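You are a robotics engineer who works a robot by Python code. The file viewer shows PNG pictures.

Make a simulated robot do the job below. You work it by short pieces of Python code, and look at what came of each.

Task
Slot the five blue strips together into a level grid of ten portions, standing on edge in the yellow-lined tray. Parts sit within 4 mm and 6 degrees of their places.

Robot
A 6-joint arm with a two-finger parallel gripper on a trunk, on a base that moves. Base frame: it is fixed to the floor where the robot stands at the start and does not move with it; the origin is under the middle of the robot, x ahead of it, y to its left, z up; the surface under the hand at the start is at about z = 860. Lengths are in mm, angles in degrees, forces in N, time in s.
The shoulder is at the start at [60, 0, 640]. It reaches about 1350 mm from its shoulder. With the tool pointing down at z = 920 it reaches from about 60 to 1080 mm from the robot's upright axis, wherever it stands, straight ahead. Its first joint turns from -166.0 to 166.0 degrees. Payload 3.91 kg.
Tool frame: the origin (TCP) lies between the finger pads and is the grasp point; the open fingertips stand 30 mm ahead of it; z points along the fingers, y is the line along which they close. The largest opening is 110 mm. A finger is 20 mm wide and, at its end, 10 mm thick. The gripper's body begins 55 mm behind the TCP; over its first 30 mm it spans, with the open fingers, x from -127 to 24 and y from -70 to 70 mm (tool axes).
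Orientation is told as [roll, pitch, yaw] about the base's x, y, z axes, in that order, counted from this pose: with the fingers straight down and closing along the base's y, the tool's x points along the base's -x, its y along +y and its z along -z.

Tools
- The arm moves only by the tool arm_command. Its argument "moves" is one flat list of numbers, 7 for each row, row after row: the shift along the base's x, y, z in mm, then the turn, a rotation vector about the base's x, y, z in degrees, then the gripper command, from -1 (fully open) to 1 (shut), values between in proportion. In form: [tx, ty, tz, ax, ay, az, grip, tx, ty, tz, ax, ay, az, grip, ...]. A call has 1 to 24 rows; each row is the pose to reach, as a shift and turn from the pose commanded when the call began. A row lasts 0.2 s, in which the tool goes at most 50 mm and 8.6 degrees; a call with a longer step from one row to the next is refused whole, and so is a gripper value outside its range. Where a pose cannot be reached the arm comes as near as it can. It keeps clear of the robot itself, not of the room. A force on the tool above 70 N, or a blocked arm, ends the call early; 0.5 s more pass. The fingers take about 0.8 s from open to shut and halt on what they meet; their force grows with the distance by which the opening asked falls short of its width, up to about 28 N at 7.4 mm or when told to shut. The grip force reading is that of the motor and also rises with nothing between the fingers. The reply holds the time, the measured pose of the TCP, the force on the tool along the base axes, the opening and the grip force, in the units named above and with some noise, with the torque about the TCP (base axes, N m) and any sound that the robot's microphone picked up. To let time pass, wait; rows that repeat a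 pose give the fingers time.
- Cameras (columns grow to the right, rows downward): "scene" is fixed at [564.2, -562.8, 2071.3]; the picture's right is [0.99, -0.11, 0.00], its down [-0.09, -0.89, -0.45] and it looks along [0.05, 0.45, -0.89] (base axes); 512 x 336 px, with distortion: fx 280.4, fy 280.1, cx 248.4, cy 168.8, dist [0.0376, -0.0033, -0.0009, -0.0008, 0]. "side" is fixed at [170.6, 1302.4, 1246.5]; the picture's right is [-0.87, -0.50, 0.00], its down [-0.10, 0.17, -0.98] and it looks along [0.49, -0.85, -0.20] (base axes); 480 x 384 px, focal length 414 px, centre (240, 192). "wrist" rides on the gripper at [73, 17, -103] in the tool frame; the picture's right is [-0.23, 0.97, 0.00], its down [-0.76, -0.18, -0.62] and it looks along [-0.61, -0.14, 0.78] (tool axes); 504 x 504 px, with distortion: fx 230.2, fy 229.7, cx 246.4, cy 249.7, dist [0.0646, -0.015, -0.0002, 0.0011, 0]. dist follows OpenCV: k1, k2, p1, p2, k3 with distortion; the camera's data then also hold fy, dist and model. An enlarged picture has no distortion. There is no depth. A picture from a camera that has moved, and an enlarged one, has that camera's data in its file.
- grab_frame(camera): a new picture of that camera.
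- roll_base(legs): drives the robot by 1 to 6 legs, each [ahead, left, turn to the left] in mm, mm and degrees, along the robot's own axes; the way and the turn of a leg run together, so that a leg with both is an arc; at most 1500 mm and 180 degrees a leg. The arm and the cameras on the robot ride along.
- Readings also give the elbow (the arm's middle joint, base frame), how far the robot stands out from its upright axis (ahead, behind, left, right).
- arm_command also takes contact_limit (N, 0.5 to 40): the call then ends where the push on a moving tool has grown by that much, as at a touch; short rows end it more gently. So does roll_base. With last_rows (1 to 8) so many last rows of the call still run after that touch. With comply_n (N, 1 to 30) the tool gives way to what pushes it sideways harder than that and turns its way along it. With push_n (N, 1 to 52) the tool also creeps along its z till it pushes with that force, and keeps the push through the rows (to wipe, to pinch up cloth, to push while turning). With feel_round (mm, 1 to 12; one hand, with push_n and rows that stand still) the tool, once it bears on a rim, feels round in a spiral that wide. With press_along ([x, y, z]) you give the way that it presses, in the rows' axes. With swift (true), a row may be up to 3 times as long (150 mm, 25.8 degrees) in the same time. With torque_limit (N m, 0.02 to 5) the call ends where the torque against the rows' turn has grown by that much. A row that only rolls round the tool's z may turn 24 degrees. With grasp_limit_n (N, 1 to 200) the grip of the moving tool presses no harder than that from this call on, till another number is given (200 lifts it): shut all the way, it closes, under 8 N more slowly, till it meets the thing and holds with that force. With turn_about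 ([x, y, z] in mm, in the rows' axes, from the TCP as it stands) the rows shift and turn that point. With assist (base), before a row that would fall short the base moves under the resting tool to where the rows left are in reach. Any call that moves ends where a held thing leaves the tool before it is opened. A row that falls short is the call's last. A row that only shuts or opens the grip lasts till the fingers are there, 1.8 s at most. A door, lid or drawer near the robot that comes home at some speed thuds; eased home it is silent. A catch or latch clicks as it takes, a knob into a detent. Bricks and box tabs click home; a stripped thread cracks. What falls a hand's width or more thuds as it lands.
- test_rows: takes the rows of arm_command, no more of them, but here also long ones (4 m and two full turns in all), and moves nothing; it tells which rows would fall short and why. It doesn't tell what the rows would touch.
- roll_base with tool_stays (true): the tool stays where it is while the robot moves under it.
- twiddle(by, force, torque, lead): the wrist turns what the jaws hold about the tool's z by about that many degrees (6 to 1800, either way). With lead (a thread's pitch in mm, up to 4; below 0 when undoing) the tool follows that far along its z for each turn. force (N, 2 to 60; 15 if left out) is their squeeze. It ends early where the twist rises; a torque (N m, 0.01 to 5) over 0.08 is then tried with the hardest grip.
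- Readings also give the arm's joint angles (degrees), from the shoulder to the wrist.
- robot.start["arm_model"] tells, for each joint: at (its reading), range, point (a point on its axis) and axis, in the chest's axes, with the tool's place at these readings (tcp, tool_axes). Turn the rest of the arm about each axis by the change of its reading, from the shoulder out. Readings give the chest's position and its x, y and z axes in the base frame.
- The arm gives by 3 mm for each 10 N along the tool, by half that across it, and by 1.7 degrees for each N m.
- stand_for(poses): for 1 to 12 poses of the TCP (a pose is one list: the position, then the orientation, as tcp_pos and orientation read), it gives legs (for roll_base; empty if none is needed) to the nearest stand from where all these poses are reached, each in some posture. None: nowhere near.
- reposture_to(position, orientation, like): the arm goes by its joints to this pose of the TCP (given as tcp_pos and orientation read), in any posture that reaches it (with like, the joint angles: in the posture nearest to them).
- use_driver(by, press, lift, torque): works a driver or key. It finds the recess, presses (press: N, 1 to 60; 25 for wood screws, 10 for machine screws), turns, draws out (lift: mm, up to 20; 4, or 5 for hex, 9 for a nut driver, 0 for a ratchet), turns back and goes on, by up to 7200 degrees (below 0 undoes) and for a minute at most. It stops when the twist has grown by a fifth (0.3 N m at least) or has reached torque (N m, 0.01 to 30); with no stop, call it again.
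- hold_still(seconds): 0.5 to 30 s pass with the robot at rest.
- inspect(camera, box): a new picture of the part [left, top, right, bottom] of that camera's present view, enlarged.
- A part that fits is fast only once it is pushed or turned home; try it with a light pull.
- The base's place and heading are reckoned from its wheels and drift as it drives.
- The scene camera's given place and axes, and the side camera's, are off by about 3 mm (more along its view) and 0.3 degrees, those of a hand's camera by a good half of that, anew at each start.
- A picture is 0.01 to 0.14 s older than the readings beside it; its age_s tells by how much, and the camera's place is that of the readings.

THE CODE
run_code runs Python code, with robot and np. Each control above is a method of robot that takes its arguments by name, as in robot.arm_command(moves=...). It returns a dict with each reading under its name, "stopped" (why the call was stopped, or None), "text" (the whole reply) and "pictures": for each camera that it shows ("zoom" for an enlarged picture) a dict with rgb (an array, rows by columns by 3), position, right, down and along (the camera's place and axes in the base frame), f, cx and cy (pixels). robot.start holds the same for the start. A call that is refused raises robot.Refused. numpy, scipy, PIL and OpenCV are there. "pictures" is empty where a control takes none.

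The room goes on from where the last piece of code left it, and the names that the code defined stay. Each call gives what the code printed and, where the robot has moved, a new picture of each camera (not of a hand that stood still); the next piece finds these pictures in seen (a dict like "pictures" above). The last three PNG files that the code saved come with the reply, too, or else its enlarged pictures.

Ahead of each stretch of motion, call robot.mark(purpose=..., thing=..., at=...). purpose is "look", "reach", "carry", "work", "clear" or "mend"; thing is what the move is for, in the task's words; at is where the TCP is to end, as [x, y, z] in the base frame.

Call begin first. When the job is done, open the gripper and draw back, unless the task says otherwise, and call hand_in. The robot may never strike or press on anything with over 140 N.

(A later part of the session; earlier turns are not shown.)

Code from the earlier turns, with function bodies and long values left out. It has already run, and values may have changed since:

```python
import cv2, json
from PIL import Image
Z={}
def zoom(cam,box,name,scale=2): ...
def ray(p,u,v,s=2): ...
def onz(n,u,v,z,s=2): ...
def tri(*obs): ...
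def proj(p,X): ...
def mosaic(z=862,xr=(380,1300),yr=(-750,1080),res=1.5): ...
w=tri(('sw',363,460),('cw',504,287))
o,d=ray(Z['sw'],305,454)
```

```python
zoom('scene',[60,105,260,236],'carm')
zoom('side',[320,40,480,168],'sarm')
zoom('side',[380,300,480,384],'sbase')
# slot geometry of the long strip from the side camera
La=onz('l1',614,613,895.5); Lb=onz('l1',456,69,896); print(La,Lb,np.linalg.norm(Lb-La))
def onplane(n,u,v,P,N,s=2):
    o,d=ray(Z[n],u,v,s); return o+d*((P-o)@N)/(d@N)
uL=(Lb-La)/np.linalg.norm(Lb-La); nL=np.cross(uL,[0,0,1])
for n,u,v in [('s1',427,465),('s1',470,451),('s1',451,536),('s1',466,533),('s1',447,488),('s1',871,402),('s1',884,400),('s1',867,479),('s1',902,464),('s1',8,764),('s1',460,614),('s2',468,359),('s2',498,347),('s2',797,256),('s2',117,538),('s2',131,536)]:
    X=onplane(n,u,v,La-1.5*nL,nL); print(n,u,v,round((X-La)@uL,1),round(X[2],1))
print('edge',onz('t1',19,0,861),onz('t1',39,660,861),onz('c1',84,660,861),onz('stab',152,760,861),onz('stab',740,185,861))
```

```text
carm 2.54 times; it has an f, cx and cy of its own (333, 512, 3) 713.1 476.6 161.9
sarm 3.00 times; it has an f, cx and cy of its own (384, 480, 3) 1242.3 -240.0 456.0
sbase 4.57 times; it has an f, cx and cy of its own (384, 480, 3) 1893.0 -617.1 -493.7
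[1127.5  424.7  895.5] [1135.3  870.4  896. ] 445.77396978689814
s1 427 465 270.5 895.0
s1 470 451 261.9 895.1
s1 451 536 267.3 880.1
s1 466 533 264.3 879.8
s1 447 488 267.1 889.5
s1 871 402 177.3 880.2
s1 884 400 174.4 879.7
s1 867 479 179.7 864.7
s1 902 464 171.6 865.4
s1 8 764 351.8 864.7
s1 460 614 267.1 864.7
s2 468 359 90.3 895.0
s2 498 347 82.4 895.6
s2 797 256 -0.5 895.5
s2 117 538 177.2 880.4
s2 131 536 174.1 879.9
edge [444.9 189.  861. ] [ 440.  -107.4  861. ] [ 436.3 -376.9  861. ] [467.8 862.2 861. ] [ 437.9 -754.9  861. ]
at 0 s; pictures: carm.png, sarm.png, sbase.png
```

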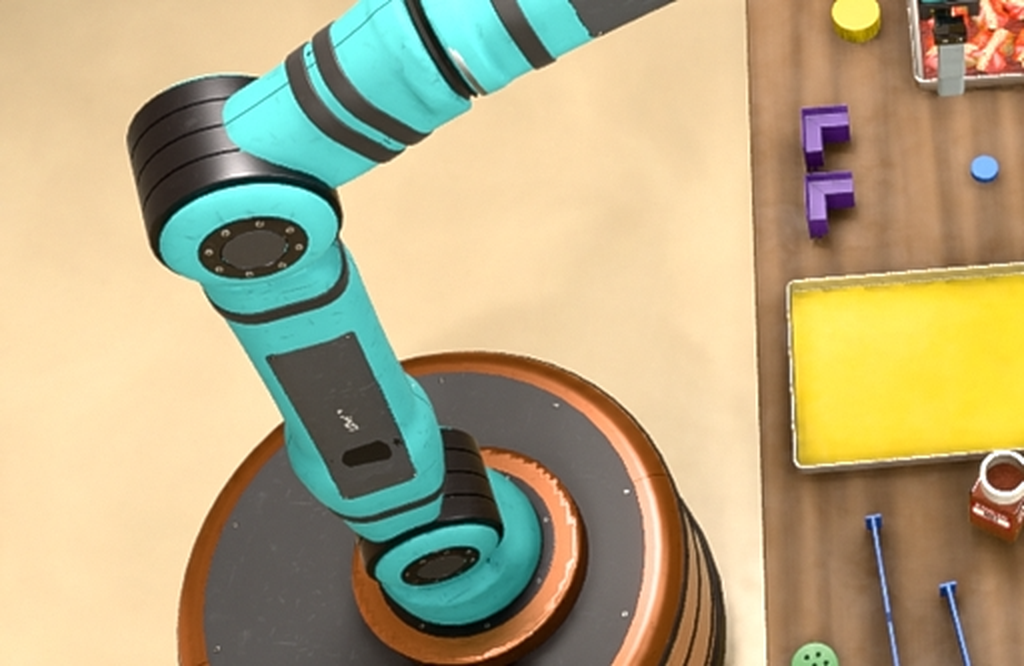

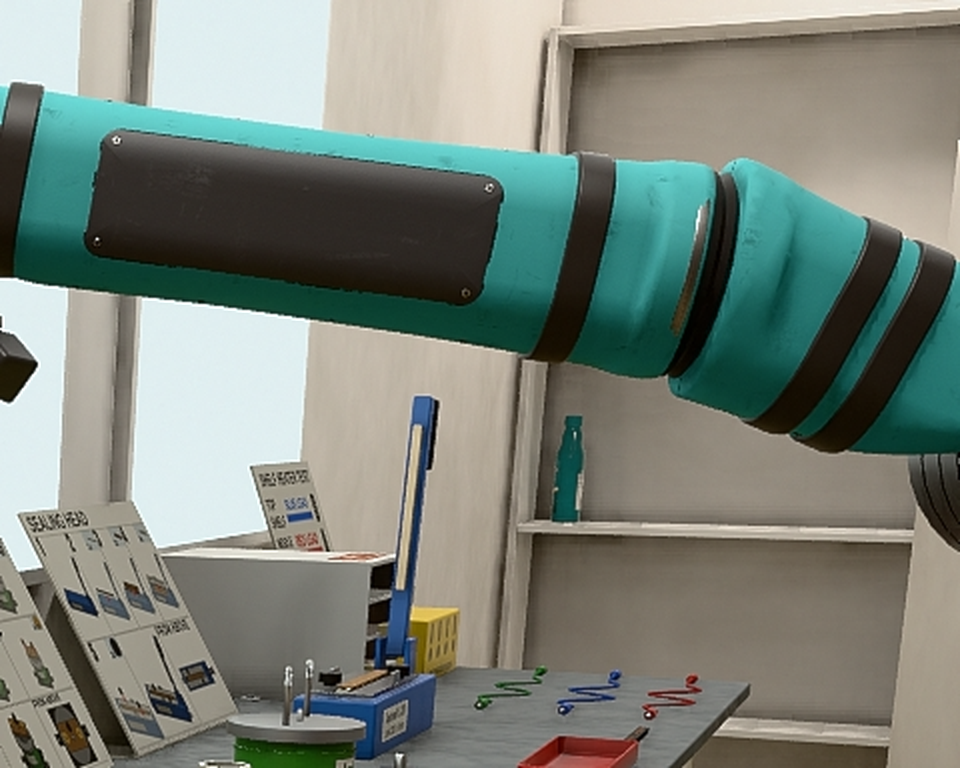

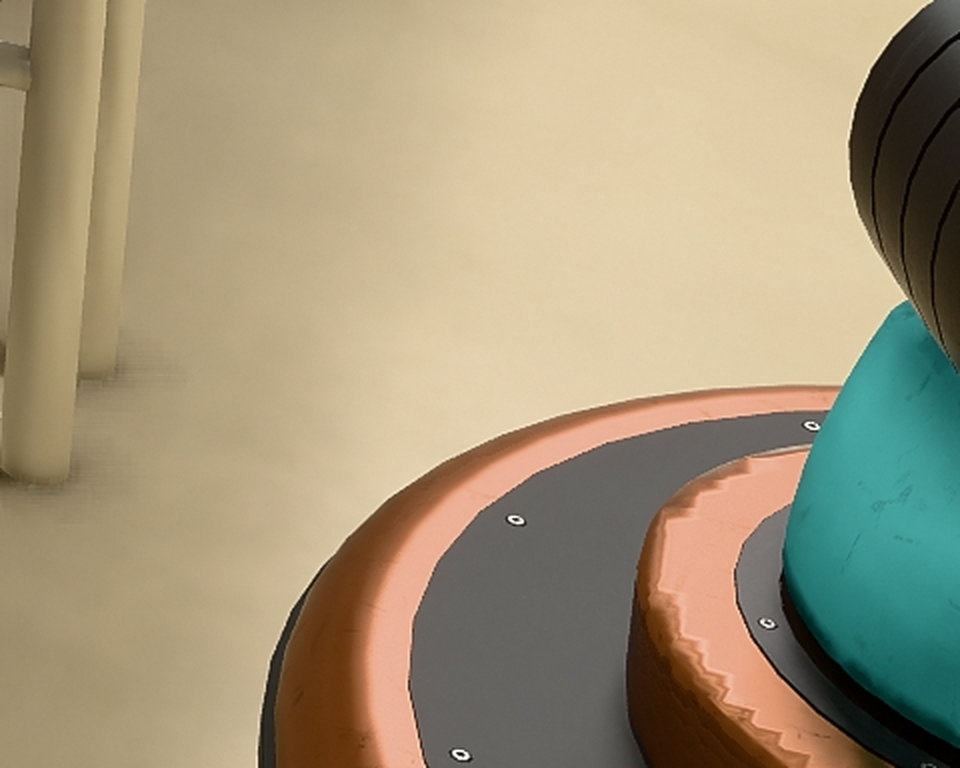

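```python
import time
from scipy.spatial.transform import Rotation as Rot
from scipy.optimize import least_squares
from scipy.ndimage import map_coordinates, gaussian_filter1d
R0=np.diag([-1.,1,-1])
def ori2R(o): return Rot.from_euler('xyz',o,degrees=True).as_matrix()@R0
def R2ori(R): return Rot.from_matrix(R@R0).as_euler('xyz',degrees=True)
def rv(v): return Rot.from_rotvec(np.asarray(v,float),degrees=True).as_matrix()
def Rz(a): return rv([0,0,a])
t0=time.time()
for i in range(4):
    g=robot.grab_frame(camera='wrist'); p=g['pictures']['wrist']
    print(g.keys(), np.round(p['position'],2).tolist(), np.round(p['along'],4).tolist())
print(time.time()-t0)
V={}
def capture(name,cam,boxes):
    T=[robot.inspect(camera=cam,box=[int(x) for x in b])['pictures']['zoom'] for b in boxes]
    pos=np.mean([t['position'] for t in T],0)
    M=np.mean([np.stack([t['right'],t['down'],t['along']],1) for t in T],0)
    U,_,Wt=np.linalg.svd(M)
    V[name]=dict(cam=cam,pos=pos,R=U@Wt,tiles=T,name=name)
    return V[name]
WB=[[u,v,u+180,v+180] for v in (0,150) for u in (0,162,324)]
capture('w0','wrist',WB)
capture('sc0','scene',[[u,v,u+85,v+56] for v in (145,185,225,265) for u in (205,265)]+[[285,30,370,86],[285,60,370,116]])
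capture('sd0','side',[[0,205,80,269],[60,205,140,269],[215,175,295,239],[280,175,360,239],[320,175,400,239]])
print(time.time()-t0)
for k,v in V.items(): print(k,v['pos'],[(t['f'],t['rgb'].shape) for t in v['tiles']][:3])
```

```text
dict_keys(['stopped', 'text', 'taken', 'pictures']) [560.8, 206.9, 1251.7] [0.6066, -0.1404, -0.7825]
dict_keys(['stopped', 'text', 'taken', 'pictures']) [560.8, 206.9, 1251.7] [0.6066, -0.1404, -0.7825]
dict_keys(['stopped', 'text', 'taken', 'pictures']) [560.8, 206.9, 1251.7] [0.6066, -0.1404, -0.7825]
dict_keys(['stopped', 'text', 'taken', 'pictures']) [560.8, 206.9, 1251.7] [0.6066, -0.1404, -0.7825]
3.5310235023498535
18.728074312210083
w0 [ 560.8  206.9 1251.7] [(677.1, (504, 504, 3)), (654.0, (504, 504, 3)), (678.6, (504, 504, 3))]
sc0 [ 564.2 -562.8 2071.3] [(1666.3, (333, 512, 3)), (1666.3, (333, 512, 3)), (1666.3, (333, 512, 3))]
sd0 [ 170.6 1302.4 1246.5] [(2484.6, (384, 480, 3)), (2484.6, (384, 480, 3)), (2484.6, (384, 480, 3))]
at 0 s; pictures: 059_zoom.png, 060_zoom.png, 061_zoom.png
```

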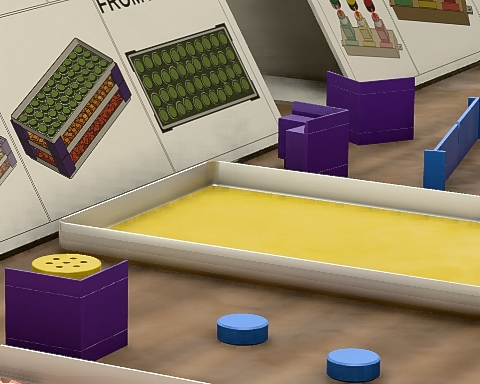

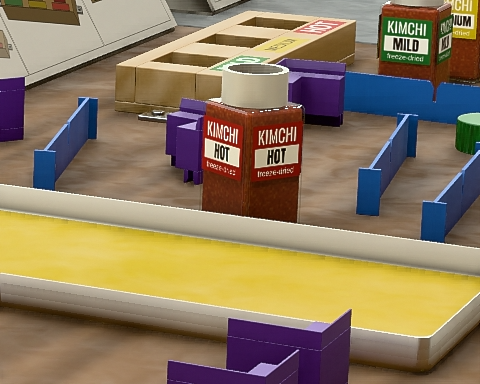

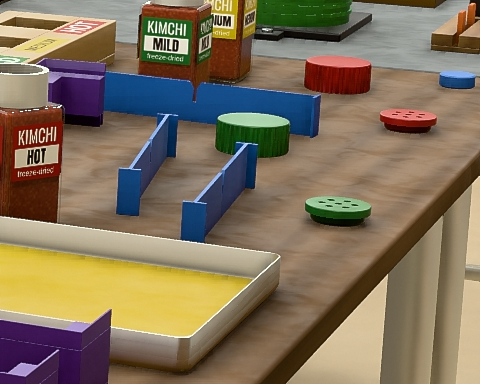

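```python
P={};PR={}
def setp(n,v,s):
    P[n]=np.atleast_1d(np.array(v,float)); PR[n]=(P[n].copy(),np.broadcast_to(np.array(s,float),P[n].shape).copy())
setp('scene',[0]*6,[3,3,5,.3,.3,.3]);setp('side',[0]*6,[3,3,5,.3,.3,.3]);setp('wrist',[0]*6,[1.7,1.7,2.5,.18,.18,.18])
setp('tray',[700.5,2,885,-1.0,228.5,95],20)
setp('tz',[863],8)
setp('shape',[180,446,30,2.5,16,2.5],[3,5,2,1,2,1])
OBJ={}
def addstrip(n,x,y,yaw,long=False,dz=0,sz=.01,st=.01,R=None,hand=False):
    setp(n,[x,y,dz,yaw,0,0],[15,15,sz,8,st,st]); OBJ[n]=dict(long=long,R=np.eye(3) if R is None else R,hand=hand)
addstrip('A',544.2,-234.2,94.1);addstrip('B',608.4,-300.4,98);addstrip('C',814,-243,103.5);addstrip('D',635.5,-516.8,-4.9);addstrip('L',1131.4,647.5,89,True)
def campose(v,P):
    c=P[v['cam']].copy()
    if 'n_'+v['name'] in P: c=c+P['n_'+v['name']]
    pos=v['pos']+v['R']@c[:3]; R=v['R']@rv(c[3:])
    if v.get('odo'):
        o=P[v['odo']]; Q=Rz(o[2]); pos=Q@pos+[o[0],o[1],0]; R=Q@R
    return pos,R
def strip_pose(n,P):
    q=P[n];o=OBJ[n]
    R=Rz(q[3])@rv([q[4],q[5],0])@o['R']
    if o['hand']: return q[:3],R
    return np.array([q[0],q[1],P['tz'][0]+P['shape'][2]/2+q[2]]),R
CN=np.array([[a,b,c] for a in (-1,1) for b in (-1,1) for c in (-1,1)],float)
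ED=[(i,j) for i in range(8) for j in range(i+1,8) if np.abs(CN[i]-CN[j]).sum()==2]
def strip_boxes(n,P):
    s=P['shape'];Ln=s[1] if OBJ[n]['long'] else s[0]
    B=[CN*[Ln/2-s[5],s[3]/2,s[2]/2]]+[CN*[s[5]/2,s[4]/2,s[2]/2]+[k*(Ln/2-s[5]/2),0,0] for k in (-1,1)]
    c,R=strip_pose(n,P)
    return np.array(B)@R.T+c
def segs(n,P):
    if n.startswith('tray'):
        x,y,z,a,hl,hw=P[n]; m=14
        S=np.array([[[-hl+m,hw,0],[hl-m,hw,0]],[[-hl+m,-hw,0],[hl-m,-hw,0]],[[hl,-hw+m,0],[hl,hw-m,0]],[[-hl,-hw+m,0],[-hl,hw-m,0]]])
        return S@Rz(a).T+[x,y,z]
    B=strip_boxes(n,P)
    return B[:,np.array(ED)].reshape(-1,2,3)
st=robot.start; Rt=ori2R(st['orientation'])
CAMT=Rt.T@(V['w0']['pos']-np.array(st['tcp_pos'])); CAMR=Rt.T@V['w0']['R']
def tocam(v,n,X,P):
    if n in OBJ and OBJ[n]['hand']:
        c=P['wrist']; return (X-(CAMT+CAMR@c[:3]))@(CAMR@rv(c[3:]))
    pos,R=campose(v,P); return (X-pos)@R
def topix(t,Xc): return Xc[...,:2]/np.maximum(Xc[...,2:],1e-3)*t['f']+[t['cx'],t['cy']]
def samp(img,uv): return np.stack([map_coordinates(img[...,k],[uv[...,1]-.5,uv[...,0]-.5],order=1,mode='nearest') for k in range(3)],-1)
def isblue(c): return (c[...,2]>c[...,0]*1.35+8)&(c[...,2]>c[...,1]*1.12+3)&(c[...,1]>c[...,0]+3)
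def measure(vn,n,rad):
    v=V[vn];S=tocam(v,n,segs(n,P),P);out=[]
    ds=np.arange(-rad-3,rad+3.01,.25)
    for t in v['tiles']:
        img=t['rgb'].astype(np.float32);H,W=img.shape[:2]
        if not n.startswith('tray'):
            hulls=[]
            for b in tocam(v,n,strip_boxes(n,P),P):
                pts=np.concatenate([b[i]+np.linspace(0,1,21)[:,None]*(b[j]-b[i]) for i,j in ED]); pts=pts[pts[:,2]>15]
                if len(pts)>2: hulls.append(cv2.convexHull(topix(t,pts).astype(np.float32)))
        for i,(a,b) in enumerate(S):
            X=a+np.linspace(0,1,600)[:,None]*(b-a); X=X[X[:,2]>20]
            if len(X)<2: continue
            uv=topix(t,X); uv=uv[(uv[:,0]>8)&(uv[:,0]<W-8)&(uv[:,1]>8)&(uv[:,1]<H-8)]
            if len(uv)<2: continue
            d=uv[-1]-uv[0];l=np.linalg.norm(d)
            if l<7: continue
            d/=l;nr=np.array([-d[1],d[0]])
            k=int(np.clip(l/5,2,14))
            for s in np.linspace(2.5,l-2.5,k):
                q=uv[0]+d*s
                if n.startswith('tray'):
                    c=np.mean([samp(img,q+e*d+ds[:,None]*nr) for e in (-2,-1,0,1,2)],0)
                    g=-gaussian_filter1d(c[:,2]*.7+c[:,1]*.3,4.5,order=2)*20
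                    j=12+np.argmax(g[12:-12])
                    if g[j]<9 or j in(12,len(g)-13) or c[j].min()<110: continue
                    m=q+ds[j]*nr
                else:
                    ins=[any(cv2.pointPolygonTest(h,tuple(map(float,q+e*nr)),False)>0 for h in hulls) for e in (-.4,.4,-2.5,2.5)]
                    if ins[0]==ins[1]: continue
                    if (ins[0] and ins[3]) or (ins[1] and ins[2]): continue
                    no=nr if ins[0] else -nr
                    c=np.mean([samp(img,q+e*d+ds[:,None]*no) for e in (-1,0,1)],0)
                    g=-gaussian_filter1d(c[:,2]-c[:,0],3,order=1)*4
                    j=12+np.argmax(g[12:-12])
                    if g[j]<12 or j in(12,len(g)-13) or not isblue(c[j-6]) or isblue(c[j+9]) or c[j+9,2]>c[j+9,0]+8 or c[j+9].max()<v.get('dark',45): continue
                    m=q+ds[j]*no
                out.append([i,(m[0]-t['cx'])/t['f'],(m[1]-t['cy'])/t['f'],t['f']])
    return np.array(out).reshape(-1,4)
OB={}
def resid(vn,n,P):
    M=OB[vn,n]
    S=tocam(V[vn],n,segs(n,P),P); N=np.cross(S[:,0],S[:,1]); N/=np.linalg.norm(N[:,:2],axis=1)[:,None]
    N=N[M[:,0].astype(int)]
    return (N[:,0]*M[:,1]+N[:,1]*M[:,2]+N[:,2])*M[:,3]
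SD={}
def solve(pairs,free,fs=1.,extra=None):
    idx=np.cumsum([0]+[len(P[k]) for k in free])
    def un(x):
        Q=dict(P)
        for k,a,b in zip(free,idx,idx[1:]): Q[k]=x[a:b]
        return Q
    def f(x):
        Q=un(x)
        r=np.concatenate([resid(a,b,Q) for a,b in pairs])
        r=np.sign(r)*fs*np.sqrt(np.log1p((r/fs)**2))/.6
        return np.concatenate([r]+[(Q[k]-PR[k][0])/PR[k][1] for k in free]+([extra(Q)] if extra else []))
    x0=np.concatenate([P[k] for k in free])
    def jac(x):
        f0=f(x); return np.stack([(f(x+1e-4*e)-f0)/1e-4 for e in np.eye(len(x))],1)
    s=least_squares(f,x0,jac,method='lm',max_nfev=15)
    P.update(un(s.x)); sd=np.sqrt(np.diag(np.linalg.inv(s.jac.T@s.jac)))
    for k,a,b in zip(free,idx,idx[1:]): SD[k]=sd[a:b]
def fit(pairs,free,rads=(8,4,2),old=(),extra=None,show=True):
    for r in rads:
        for a,b in pairs: OB[a,b]=measure(a,b,r)
        solve(list(pairs)+list(old),free,max(r/3,.6),extra)
    if show:
        print(' '.join(f'{a}/{b}:{len(OB[a,b])}:{np.median(np.abs(resid(a,b,P))) if len(OB[a,b]) else 0:.2f}' for a,b in pairs))
        for k in free: print(k,np.round(P[k],2).tolist(),'+-',np.round(SD[k],2).tolist())
def overlay(vn,names,fn,tiles=None,cols=3,s=1):
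    v=V[vn];ims=[]
    for ti,t in enumerate(v['tiles']):
        if tiles is not None and ti not in tiles: continue
        im=cv2.resize(t['rgb'].astype(np.uint8),None,fx=s,fy=s,interpolation=cv2.INTER_CUBIC)
        for n in names:
            for a,b in tocam(v,n,segs(n,P),P):
                X=a+np.linspace(0,1,50)[:,None]*(b-a); X=X[X[:,2]>20]
                if len(X)<2: continue
                u=((topix(t,X[[0,-1]])*s-.5)*16).astype(int)
                cv2.line(im,tuple(u[0].tolist()),tuple(u[1].tolist()),(255,0,0),1,cv2.LINE_AA,4)
        ims.append(im)
    while len(ims)%cols: ims.append(np.zeros_like(ims[0]))
    Image.fromarray(np.vstack([np.hstack(ims[i:i+cols]) for i in range(0,len(ims),cols)])).save(fn)
P['tz'][0]=864.5
setp('n_w0',[0]*6,[.2,.2,.2,.05,.05,.05])
pairs0=[('sc0',n) for n in ['tray','A','B','C','D','L']]+[('sd0',n) for n in ['tray','A','B','C','D','L']]+[('w0','tray'),('w0','C')]
t0=time.time()
fit(pairs0,['scene','side','wrist','n_w0','tray','tz','shape','A','B','C','D','L'],rads=(10,6,3,2))
print(time.time()-t0,CAMT,np.round(CAMR,4).tolist())
overlay('w0',['tray','C'],'o1.png');overlay('sd0',['tray','A','B','C','D','L'],'o2.png');overlay('sc0',['tray','A','B','C','D','L'],'o3.png',tiles=[0,1,2,3,4,5],cols=2)
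```

```text
sc0/tray:121:0.02 sc0/A:134:0.36 sc0/B:66:0.23 sc0/C:70:0.05 sc0/D:63:0.45 sc0/L:73:0.04 sd0/tray:118:0.02 sd0/A:60:0.04 sd0/B:104:0.20 sd0/C:62:0.05 sd0/D:43:0.21 sd0/L:60:0.02 w0/tray:104:0.01 w0/C:51:0.03
scene [-2.51, -1.51, 0.77, -0.23, -0.02, -0.17] +- [2.14, 1.8, 3.3, 0.04, 0.07, 0.09]
side [0.96, 0.13, -1.26, -0.16, -0.03, -0.19] +- [2.28, 1.73, 3.46, 0.01, 0.09, 0.02]
wrist [-0.14, 1.05, 1.83, -0.13, -0.22, 0.17] +- [1.4, 1.38, 1.74, 0.07, 0.09, 0.09]
n_w0 [-0.0, 0.01, 0.01, -0.01, -0.02, 0.01] +- [0.2, 0.2, 0.2, 0.05, 0.05, 0.05]
tray [698.85, 0.84, 880.26, -0.75, 227.09, 94.46] +- [1.67, 1.56, 1.92, 0.1, 0.62, 0.26]
tz [860.83] +- [1.95]
shape [181.9, 446.73, 29.86, 2.39, 13.69, 2.0] +- [0.51, 1.39, 0.11, 0.06, 0.08, 0.13]
A [542.46, -236.28, 0.0, 94.33, -0.0, 0.0] +- [1.75, 1.85, 0.01, 0.1, 0.01, 0.01]
B [607.24, -302.45, 0.0, 98.17, -0.0, -0.0] +- [1.82, 1.97, 0.01, 0.1, 0.01, 0.01]
C [813.13, -244.01, 0.0, 103.59, -0.0, -0.0] +- [1.92, 1.93, 0.01, 0.1, 0.01, 0.01]
D [634.55, -518.72, -0.0, -4.68, 0.0, 0.0] +- [2.03, 2.41, 0.01, 0.12, 0.01, 0.01]
L [1127.89, 647.7, -0.0, 89.27, 0.0, 0.0] +- [2.26, 2.26, 0.01, 0.1, 0.01, 0.01]
5.44645094871521 [  72.2   19.2 -103.6] [[-0.2258, -0.7612, -0.608], [0.9742, -0.1769, -0.1404], [-0.0007, -0.6239, 0.7815]]
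at 0 s; pictures: o1.png, o2.png, o3.png
```

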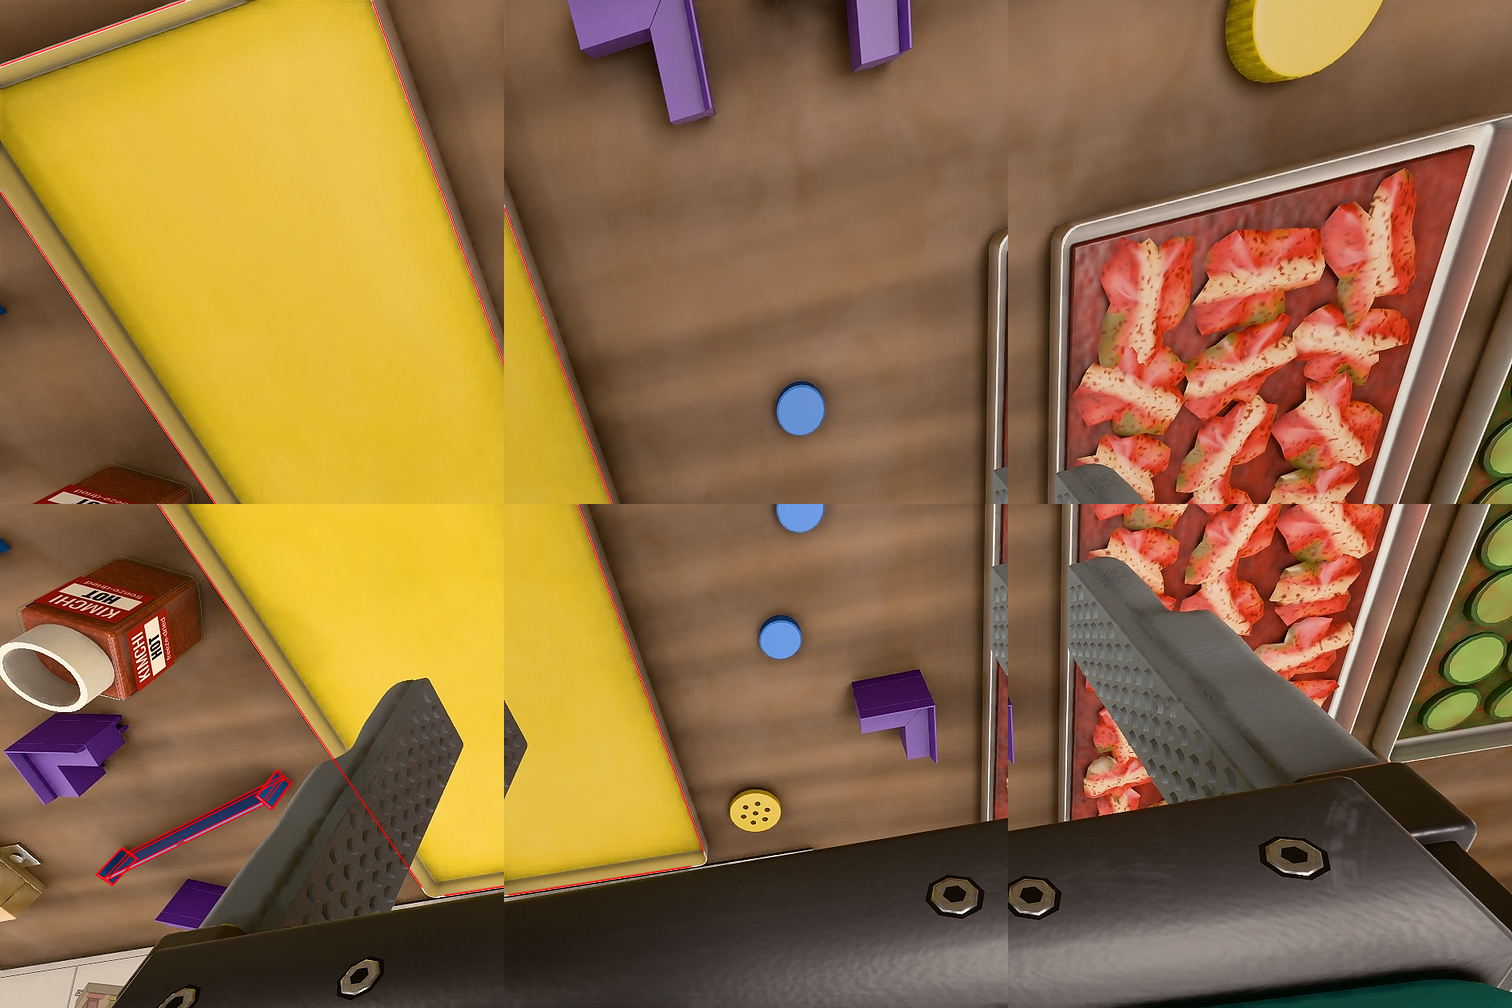

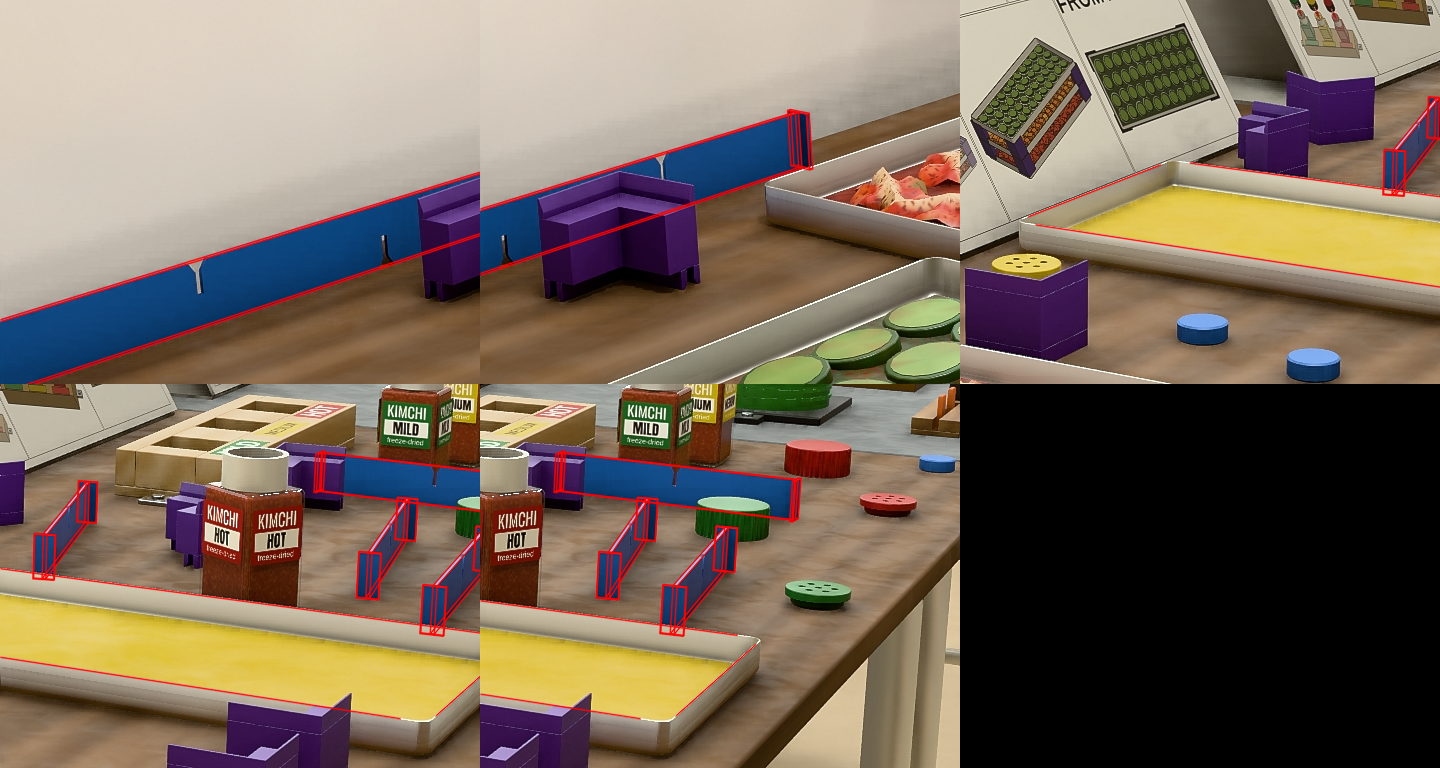

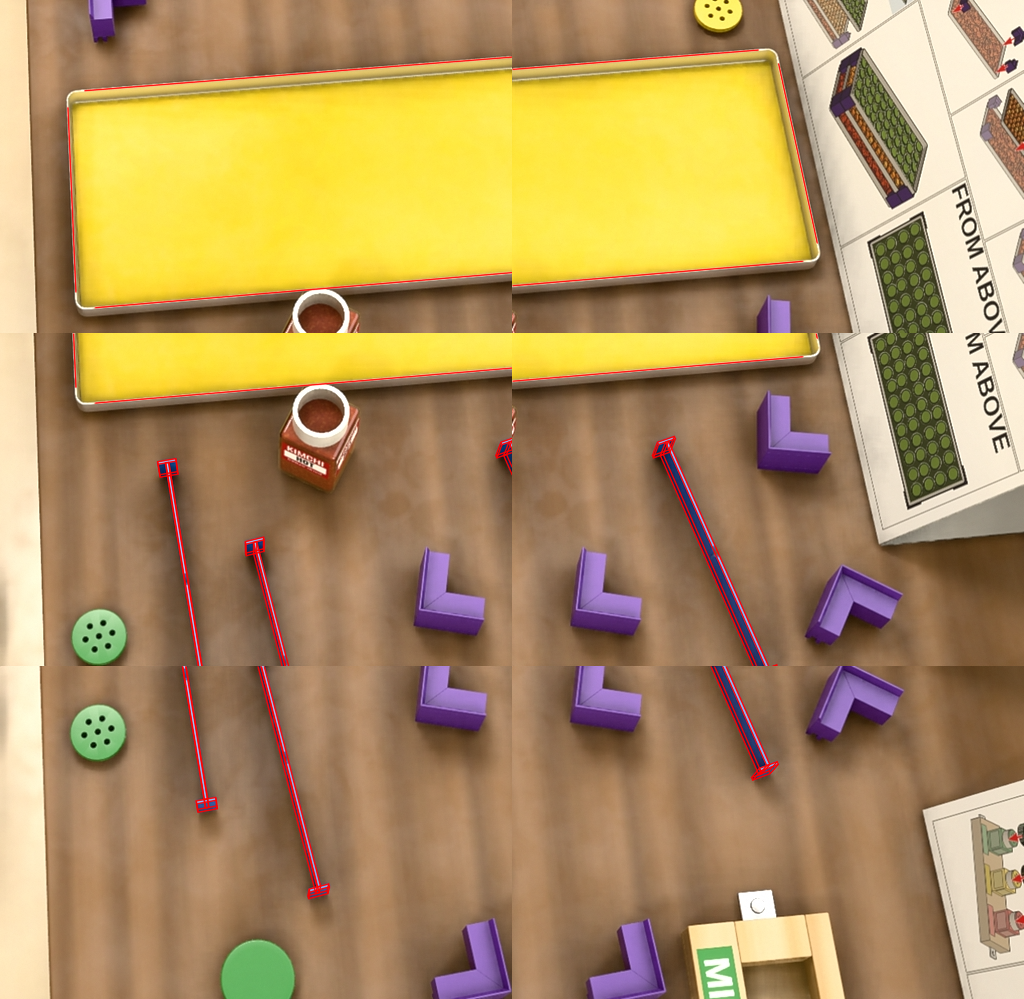

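```python
CMD=dict(p=np.array(st['tcp_pos'],float),R=ori2R([0,0,0]),g=110.)
LAST=[st]
def gcmd(gap): return float(np.clip(1-2*gap/110,-1,1))
def rotv(R): return Rot.from_matrix(R).as_rotvec(degrees=True)
def tool(yaw,phi=0,lean=0):
    # phi>0: body leans toward the camera side
    return Rz(yaw)@rv([lean,0,0])@rv([0,-phi,0])@R0
def path(wps,v=44,w=7.8,blend=1.2,start=None):
    s=start or CMD
    W=[(s['p'],s['R'],s['g'])]+[(np.array(p,float),R,g) for p,R,g in wps]
    T=[max(np.linalg.norm(b[0]-a[0])/v,np.linalg.norm(rotv(b[1]@a[1].T))/w,1e-3) for a,b in zip(W,W[1:])]
    C=np.concatenate([[0],np.cumsum(T)])
    bl=[0]+[min(blend,T[i]/2,T[i+1]/2) for i in range(len(T)-1)]+[0]
    def ramp(x,b): return max(x,0) if abs(x)>=b else (x+b)**2/(4*b)
    n=int(np.ceil(C[-1]+1.2)) ; wt=np.ones(n); wt[0]=.45; wt[-1]=.35
    out=[]
    for t in np.cumsum(wt)/wt.sum()*C[-1]:
        p=W[0][0].copy();R=W[0][1].copy();g=W[0][2]
        for i,(a,b) in enumerate(zip(W,W[1:])):
            f=(ramp(t-C[i],bl[i])-ramp(t-C[i+1],bl[i+1]))/T[i]
            p=p+f*(b[0]-a[0]);R=rv(f*rotv(b[1]@a[1].T))@R;g+=f*(b[2]-a[2])
        out.append((p,R,g))
    return out
def rows(poses): 
    return [float(x) for p,R,g in poses for x in (*(p-CMD['p']),*rotv(R@CMD['R'].T),gcmd(g))]
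def brief(r):
    print('t',r['time_s'],'stop',r['stopped'],'tcp',r['tcp_pos'],'ori',r['orientation'],'F',r['wrist_force'],'T',r['torque'],'gap',r['finger_gap'],r['grasp_force'],'j',r['joint angles'])
    print('   cmd',CMD['p'],R2ori(CMD['R']),[l for l in r['text'].split('\n') if any(k in l.lower() for k in('sound','mean','heard'))])
def run(poses,**kw):
    for i in range(0,len(poses),24):
        c=poses[i:i+24]
        r=robot.arm_command(moves=rows(c),**kw); LAST.append(r)
        if r['stopped']:
            CMD.update(p=np.array(r['tcp_pos'],float),g=c[-1][2]); 
            if np.linalg.norm(rotv(c[-1][1]@CMD['R'].T))>.3: CMD['R']=ori2R(r['orientation'])
            brief(r); return r
        CMD.update(p=c[-1][0].copy(),R=c[-1][1].copy(),g=c[-1][2])
    brief(r); return r
def go(wps,v=44,w=7.8,blend=1.2,**kw): return run(path(wps,v,w,blend),**kw)
def wview(name,odo=None,boxes=None):
    v=capture(name,'wrist',boxes or WB); v['odo']=odo; setp('n_'+name,[0]*6,[.2,.2,.2,.05,.05,.05]); v['read']=LAST[-1]
    Rt=ori2R(LAST[-1]['orientation']); print('cam in tool',np.round(Rt.T@(v['pos']-LAST[-1]['tcp_pos']),2).tolist(),np.round(rotv(CAMR.T@Rt.T@v['R']),2).tolist())
    return v
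up=np.array([0,0,1.])
a=P['A']; gA=np.array([a[0],a[1],P['tz'][0]+38])
robot.mark(purpose='reach',thing='first short blue strip',at=gA.tolist())
r=go([(gA+110*up+[5,25,0],tool(a[3]-4),30),(gA+50*up,tool(a[3]),30)])
print(r['text'])
wview('w1')
FREE=['scene','side','wrist','n_w0','n_w1','tray','tz','shape','A','B','C','D','L']
new=[('w1','A'),('w1','B')]
fit(new,FREE,rads=(16,8,4,2),old=pairs0)
overlay('w1',['tray','A','B','C'],'o1.png')
```

```text
t 4.2 stop None tcp [542.5, -235.6, 951.4] ori [0.3, 0.1, 94.2] F [0.8, 0.4, -0.4] T [0.02, -0.02, -0.01] gap 30.7 0.1 j [26.1, -5.4, 0.0, 108.2, -0.1, 77.1, -120.3]
   cmd [ 542.5 -236.3  948.8] [ 0.   0.  94.3] []
time_s: 4.2
tcp_pos: [542.5, -235.6, 951.4]
orientation: [0.3, 0.1, 94.2]
wrist_force: [0.8, 0.4, -0.4]
torque: [0.02, -0.02, -0.01]
finger_gap: 30.7
grasp_force: 0.1
joint angles: [26.1, -5.4, 0.0, 108.2, -0.1, 77.1, -120.3]
elbow: [51.6, 3.9, 1234.6]
joints allow a turn about the tool's z of: [290.0, -50.0]
robot x, y, heading: [1.8, 0.5, -0.1]
stands out: [604.0, 305.0, 305.0, 337.0]
chest position: [61.8, -0.4, 639.1]
chest axes: [[1.0, 0.0, -0.0024], [0.0, 1.0, 0.0007], [0.0024, -0.0007, 1.0]]
cam in tool [71.93, 17.44, -102.68] [0.04, -0.26, -0.11]
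w1/A:81:0.04 w1/B:116:0.03
scene [-2.4, -2.11, 0.93, -0.25, 0.04, -0.24] +- [1.46, 1.15, 2.35, 0.04, 0.07, 0.08]
side [0.1, 0.69, -2.54, -0.16, -0.07, -0.2] +- [2.16, 1.59, 2.4, 0.01, 0.08, 0.02]
wrist [0.45, 1.81, 2.77, -0.09, -0.11, 0.15] +- [0.62, 1.1, 1.32, 0.06, 0.07, 0.08]
n_w0 [-0.01, 0.02, 0.03, -0.03, -0.06, 0.02] +- [0.2, 0.2, 0.19, 0.05, 0.04, 0.04]
n_w1 [0.01, 0.01, -0.01, 0.03, 0.05, -0.01] +- [0.2, 0.2, 0.19, 0.05, 0.04, 0.04]
tray [700.48, 1.38, 879.41, -0.69, 227.32, 94.52] +- [0.39, 0.29, 1.62, 0.09, 0.37, 0.16]
tz [859.96] +- [1.62]
shape [181.99, 446.96, 29.93, 2.23, 13.77, 1.9] +- [0.34, 1.04, 0.08, 0.04, 0.06, 0.07]
A [544.12, -236.15, 0.0, 94.36, -0.0, 0.0] +- [0.54, 0.56, 0.01, 0.09, 0.01, 0.01]
B [608.99, -302.14, 0.0, 98.21, -0.0, -0.0] +- [0.53, 0.6, 0.01, 0.09, 0.01, 0.01]
C [815.04, -243.49, 0.0, 103.64, 0.0, -0.0] +- [0.46, 0.51, 0.01, 0.09, 0.01, 0.01]
D [636.46, -518.61, -0.0, -4.63, 0.0, 0.0] +- [0.76, 0.9, 0.01, 0.11, 0.01, 0.01]
L [1129.49, 649.25, -0.0, 89.31, 0.0, -0.0] +- [1.25, 1.32, 0.01, 0.09, 0.01, 0.01]
at 4 s; pictures: scene, wrist, side, o1.png
```

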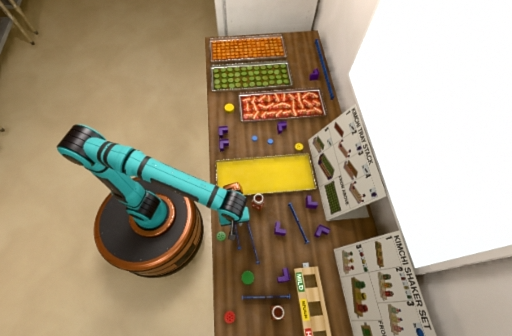

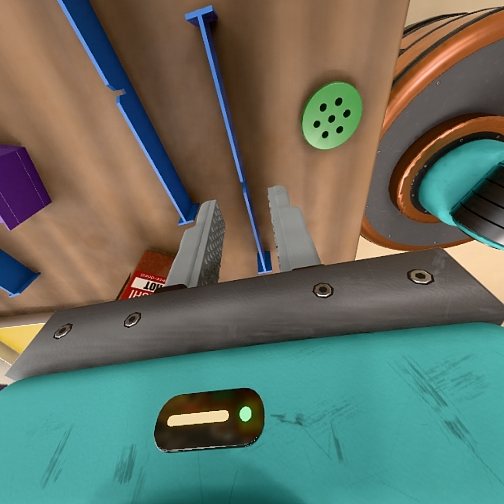

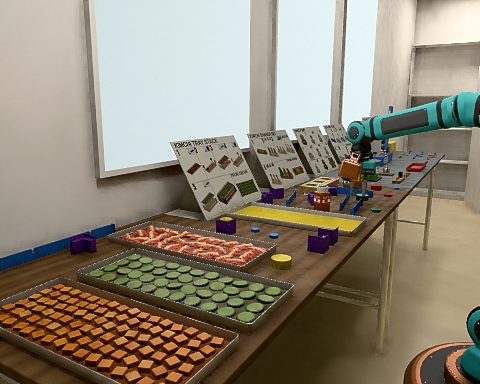

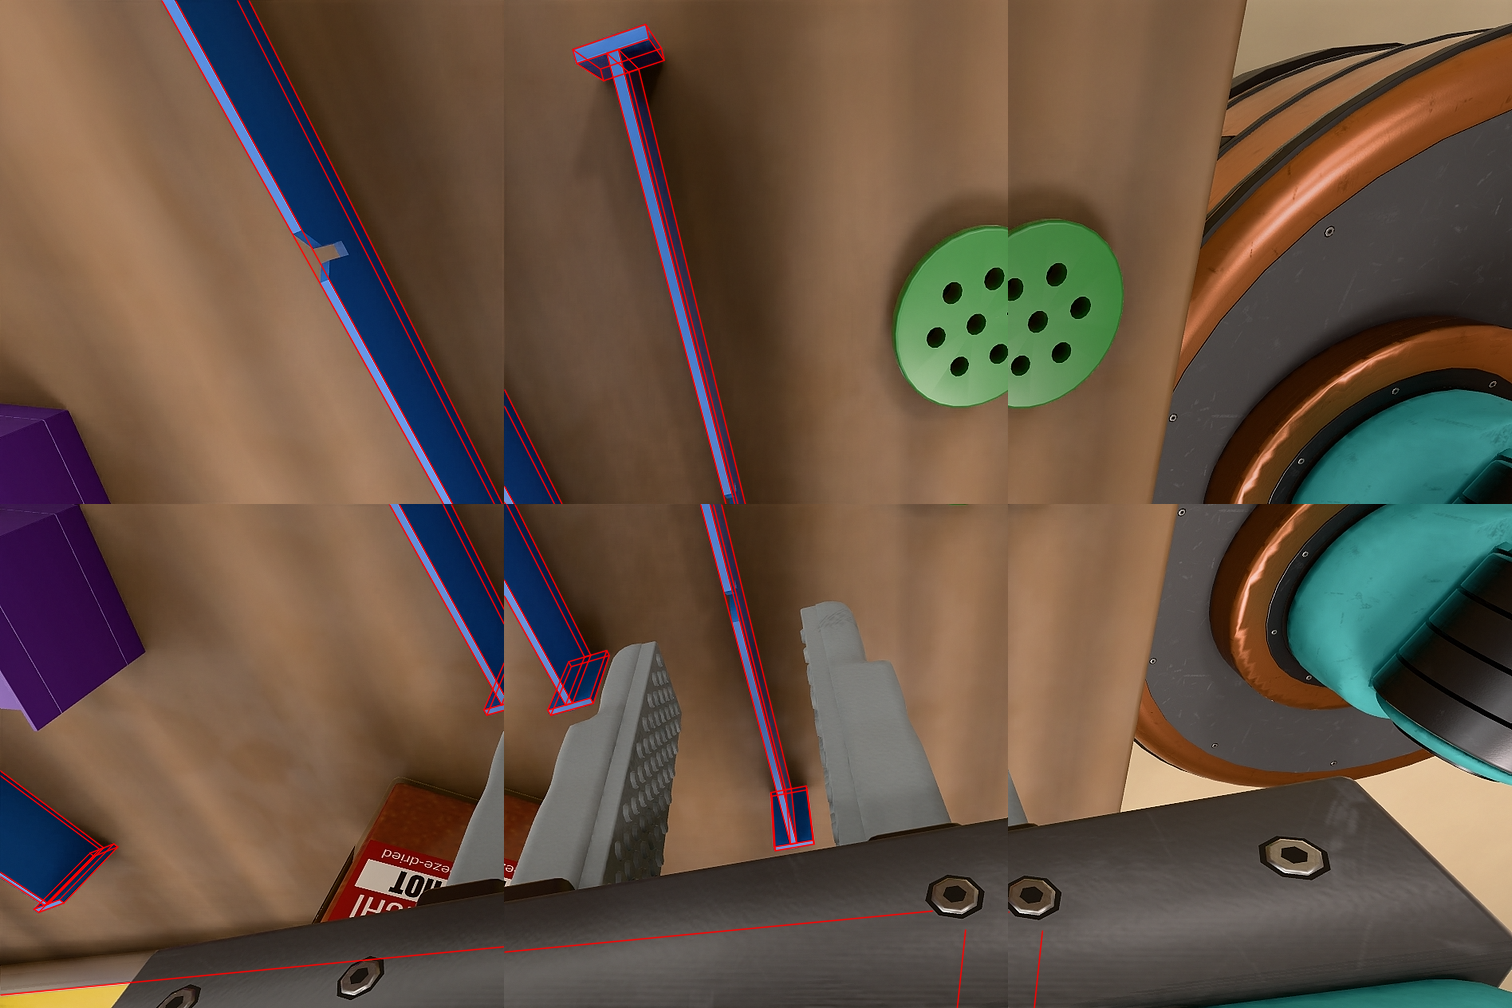

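```python
a_,b_=np.radians(13.05),np.radians(38.55)
CAMT=np.array([75*np.cos(a_),75*np.sin(a_),-103.])
CAMR=np.stack([[-np.sin(a_),np.cos(a_),0],[-np.cos(b_)*np.cos(a_),-np.cos(b_)*np.sin(a_),-np.sin(b_)],[-np.sin(b_)*np.cos(a_),-np.sin(b_)*np.sin(a_),np.cos(b_)]],1)
NS=[.5,.5,.5,.08,.08,.08]
def hand(vn,raw=False):
    Q=dict(P);Q['wrist']=np.zeros(6)
    if raw: Q['n_'+vn]=np.zeros(6)
    pos,R=campose(V[vn],Q); Rt=R@CAMR.T
    return pos-Rt@CAMT,Rt
def wview(name,odo=None,boxes=None):
    v=capture(name,'wrist',boxes or WB); v['odo']=odo; setp('n_'+name,[0]*6,NS); v['read']=LAST[-1]; v['cmd']=dict(CMD); v['dark']=25
    p,R=hand(name,True); print('tcp by camera',p,np.round(R2ori(R),2).tolist())
    return v
for n in('w0','w1'): PR['n_'+n]=(np.zeros(6),np.array(NS))
ALL=pairs0+new
fit([('w1','C')],FREE,rads=(4,2),old=ALL); ALL+=[('w1','C')]
hp,hR=hand('w1'); print(hp,R2ori(hR))
a=P['A']; gA=np.array([a[0],a[1],P['tz'][0]+38])
d=gA-hp; print(d)
tgt=CMD['p']+d
ps=path([(tgt,tool(a[3]),16)],v=25); ps.append((tgt,tool(a[3]),0))
r=run(ps)
wview('w2')
def addhand(n,c,R,long=False):
    setp(n,[*c,0,0,0],[3,.25,3,.15,.15,1.5]); OBJ[n]=dict(long=long,R=R,hand=True)
addhand('hA',[0,0,23],R0.copy())
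FREE+=['n_w2','hA']
new=[('w2','hA'),('w2','B')]
fit(new,FREE,rads=(16,8,4,2),old=ALL); ALL+=new
overlay('w2',['hA','B'],'o1.png')
```

```text
w1/C:40:0.02
scene [-2.15, -1.92, 0.63, -0.24, 0.03, -0.22] +- [1.51, 1.19, 2.65, 0.04, 0.07, 0.08]
side [0.03, 0.6, -2.22, -0.16, -0.06, -0.2] +- [2.19, 1.62, 2.98, 0.01, 0.08, 0.02]
wrist [0.37, 1.67, 2.61, -0.09, -0.1, 0.15] +- [0.74, 1.13, 1.37, 0.07, 0.08, 0.08]
n_w0 [-0.05, 0.08, 0.17, -0.05, -0.09, 0.02] +- [0.49, 0.47, 0.44, 0.06, 0.06, 0.06]
n_w1 [0.08, 0.06, -0.06, 0.03, 0.07, 0.01] +- [0.49, 0.47, 0.44, 0.07, 0.06, 0.06]
tray [700.4, 1.11, 879.51, -0.71, 227.32, 94.53] +- [0.6, 0.52, 1.67, 0.09, 0.46, 0.19]
tz [860.05] +- [1.68]
shape [181.98, 446.92, 29.95, 2.24, 13.79, 1.88] +- [0.39, 1.17, 0.09, 0.04, 0.06, 0.07]
A [543.98, -236.35, 0.0, 94.36, -0.0, 0.0] +- [0.74, 0.73, 0.01, 0.09, 0.01, 0.01]
B [608.83, -302.37, 0.0, 98.21, -0.0, -0.0] +- [0.73, 0.78, 0.01, 0.09, 0.01, 0.01]
C [814.9, -243.87, 0.0, 103.63, 0.0, -0.0] +- [0.67, 0.7, 0.01, 0.09, 0.01, 0.01]
D [636.26, -518.89, -0.0, -4.65, 0.0, 0.0] +- [0.92, 1.14, 0.01, 0.11, 0.01, 0.01]
L [1129.58, 648.78, -0.0, 89.3, 0.0, -0.0] +- [1.38, 1.64, 0.01, 0.09, 0.01, 0.01]
[ 542.2 -234.6  951.1] [ 0.1  0.2 94.2]
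[  1.8  -1.8 -53.1]
t 5.9 stop None tcp [542.5, -238.1, 897.3] ori [0.0, 0.0, 94.1] F [-0.4, 0.0, 0.4] T [-0.01, -0.03, -0.02] gap 1.5 28.4 j [26.3, -4.2, 0.0, 112.8, 0.1, 71.2, -120.6]
   cmd [ 544.3 -238.1  895.7] [ 0.   0.  94.4] []
tcp by camera [ 542.8 -236.9  898.1] [-0.18, 0.06, 94.19]
w2/hA:22:0.00 w2/B:100:0.02
scene [-2.43, -1.84, 0.66, -0.24, 0.03, -0.19] +- [1.46, 1.15, 2.3, 0.04, 0.07, 0.07]
side [-0.35, 0.76, -2.32, -0.16, -0.04, -0.19] +- [2.0, 1.45, 2.37, 0.01, 0.07, 0.02]
wrist [0.49, 1.48, 2.63, -0.09, -0.12, 0.18] +- [0.38, 1.01, 1.26, 0.06, 0.07, 0.07]
n_w0 [-0.07, 0.09, 0.15, -0.05, -0.08, 0.01] +- [0.46, 0.46, 0.42, 0.06, 0.06, 0.05]
n_w1 [0.29, 0.18, 0.02, 0.03, 0.09, -0.0] +- [0.37, 0.36, 0.35, 0.06, 0.06, 0.05]
tray [700.18, 1.15, 879.37, -0.73, 227.33, 94.54] +- [0.47, 0.45, 1.47, 0.08, 0.36, 0.15]
tz [859.91] +- [1.47]
shape [182.01, 446.97, 29.96, 2.24, 13.78, 1.88] +- [0.31, 1.02, 0.08, 0.04, 0.05, 0.06]
A [543.66, -236.27, 0.0, 94.34, -0.0, 0.0] +- [0.44, 0.66, 0.01, 0.08, 0.01, 0.01]
B [608.49, -302.32, 0.0, 98.18, -0.0, -0.0] +- [0.46, 0.7, 0.01, 0.08, 0.01, 0.01]
C [814.6, -243.89, 0.0, 103.6, 0.0, -0.0] +- [0.54, 0.61, 0.01, 0.08, 0.01, 0.01]
D [635.84, -518.86, -0.0, -4.67, 0.0, 0.0] +- [0.65, 0.97, 0.01, 0.1, 0.01, 0.01]
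L [1129.63, 648.69, -0.0, 89.27, 0.0, -0.0] +- [1.24, 1.41, 0.01, 0.09, 0.01, 0.01]
n_w2 [-0.22, -0.11, -0.06, -0.0, -0.02, 0.02] +- [0.38, 0.38, 0.39, 0.07, 0.07, 0.06]
hA [-0.51, -0.01, 22.36, -0.06, 0.0, 0.85] +- [0.69, 0.24, 1.9, 0.12, 0.15, 0.74]
at 6 s; pictures: scene, wrist, side, o1.png
```

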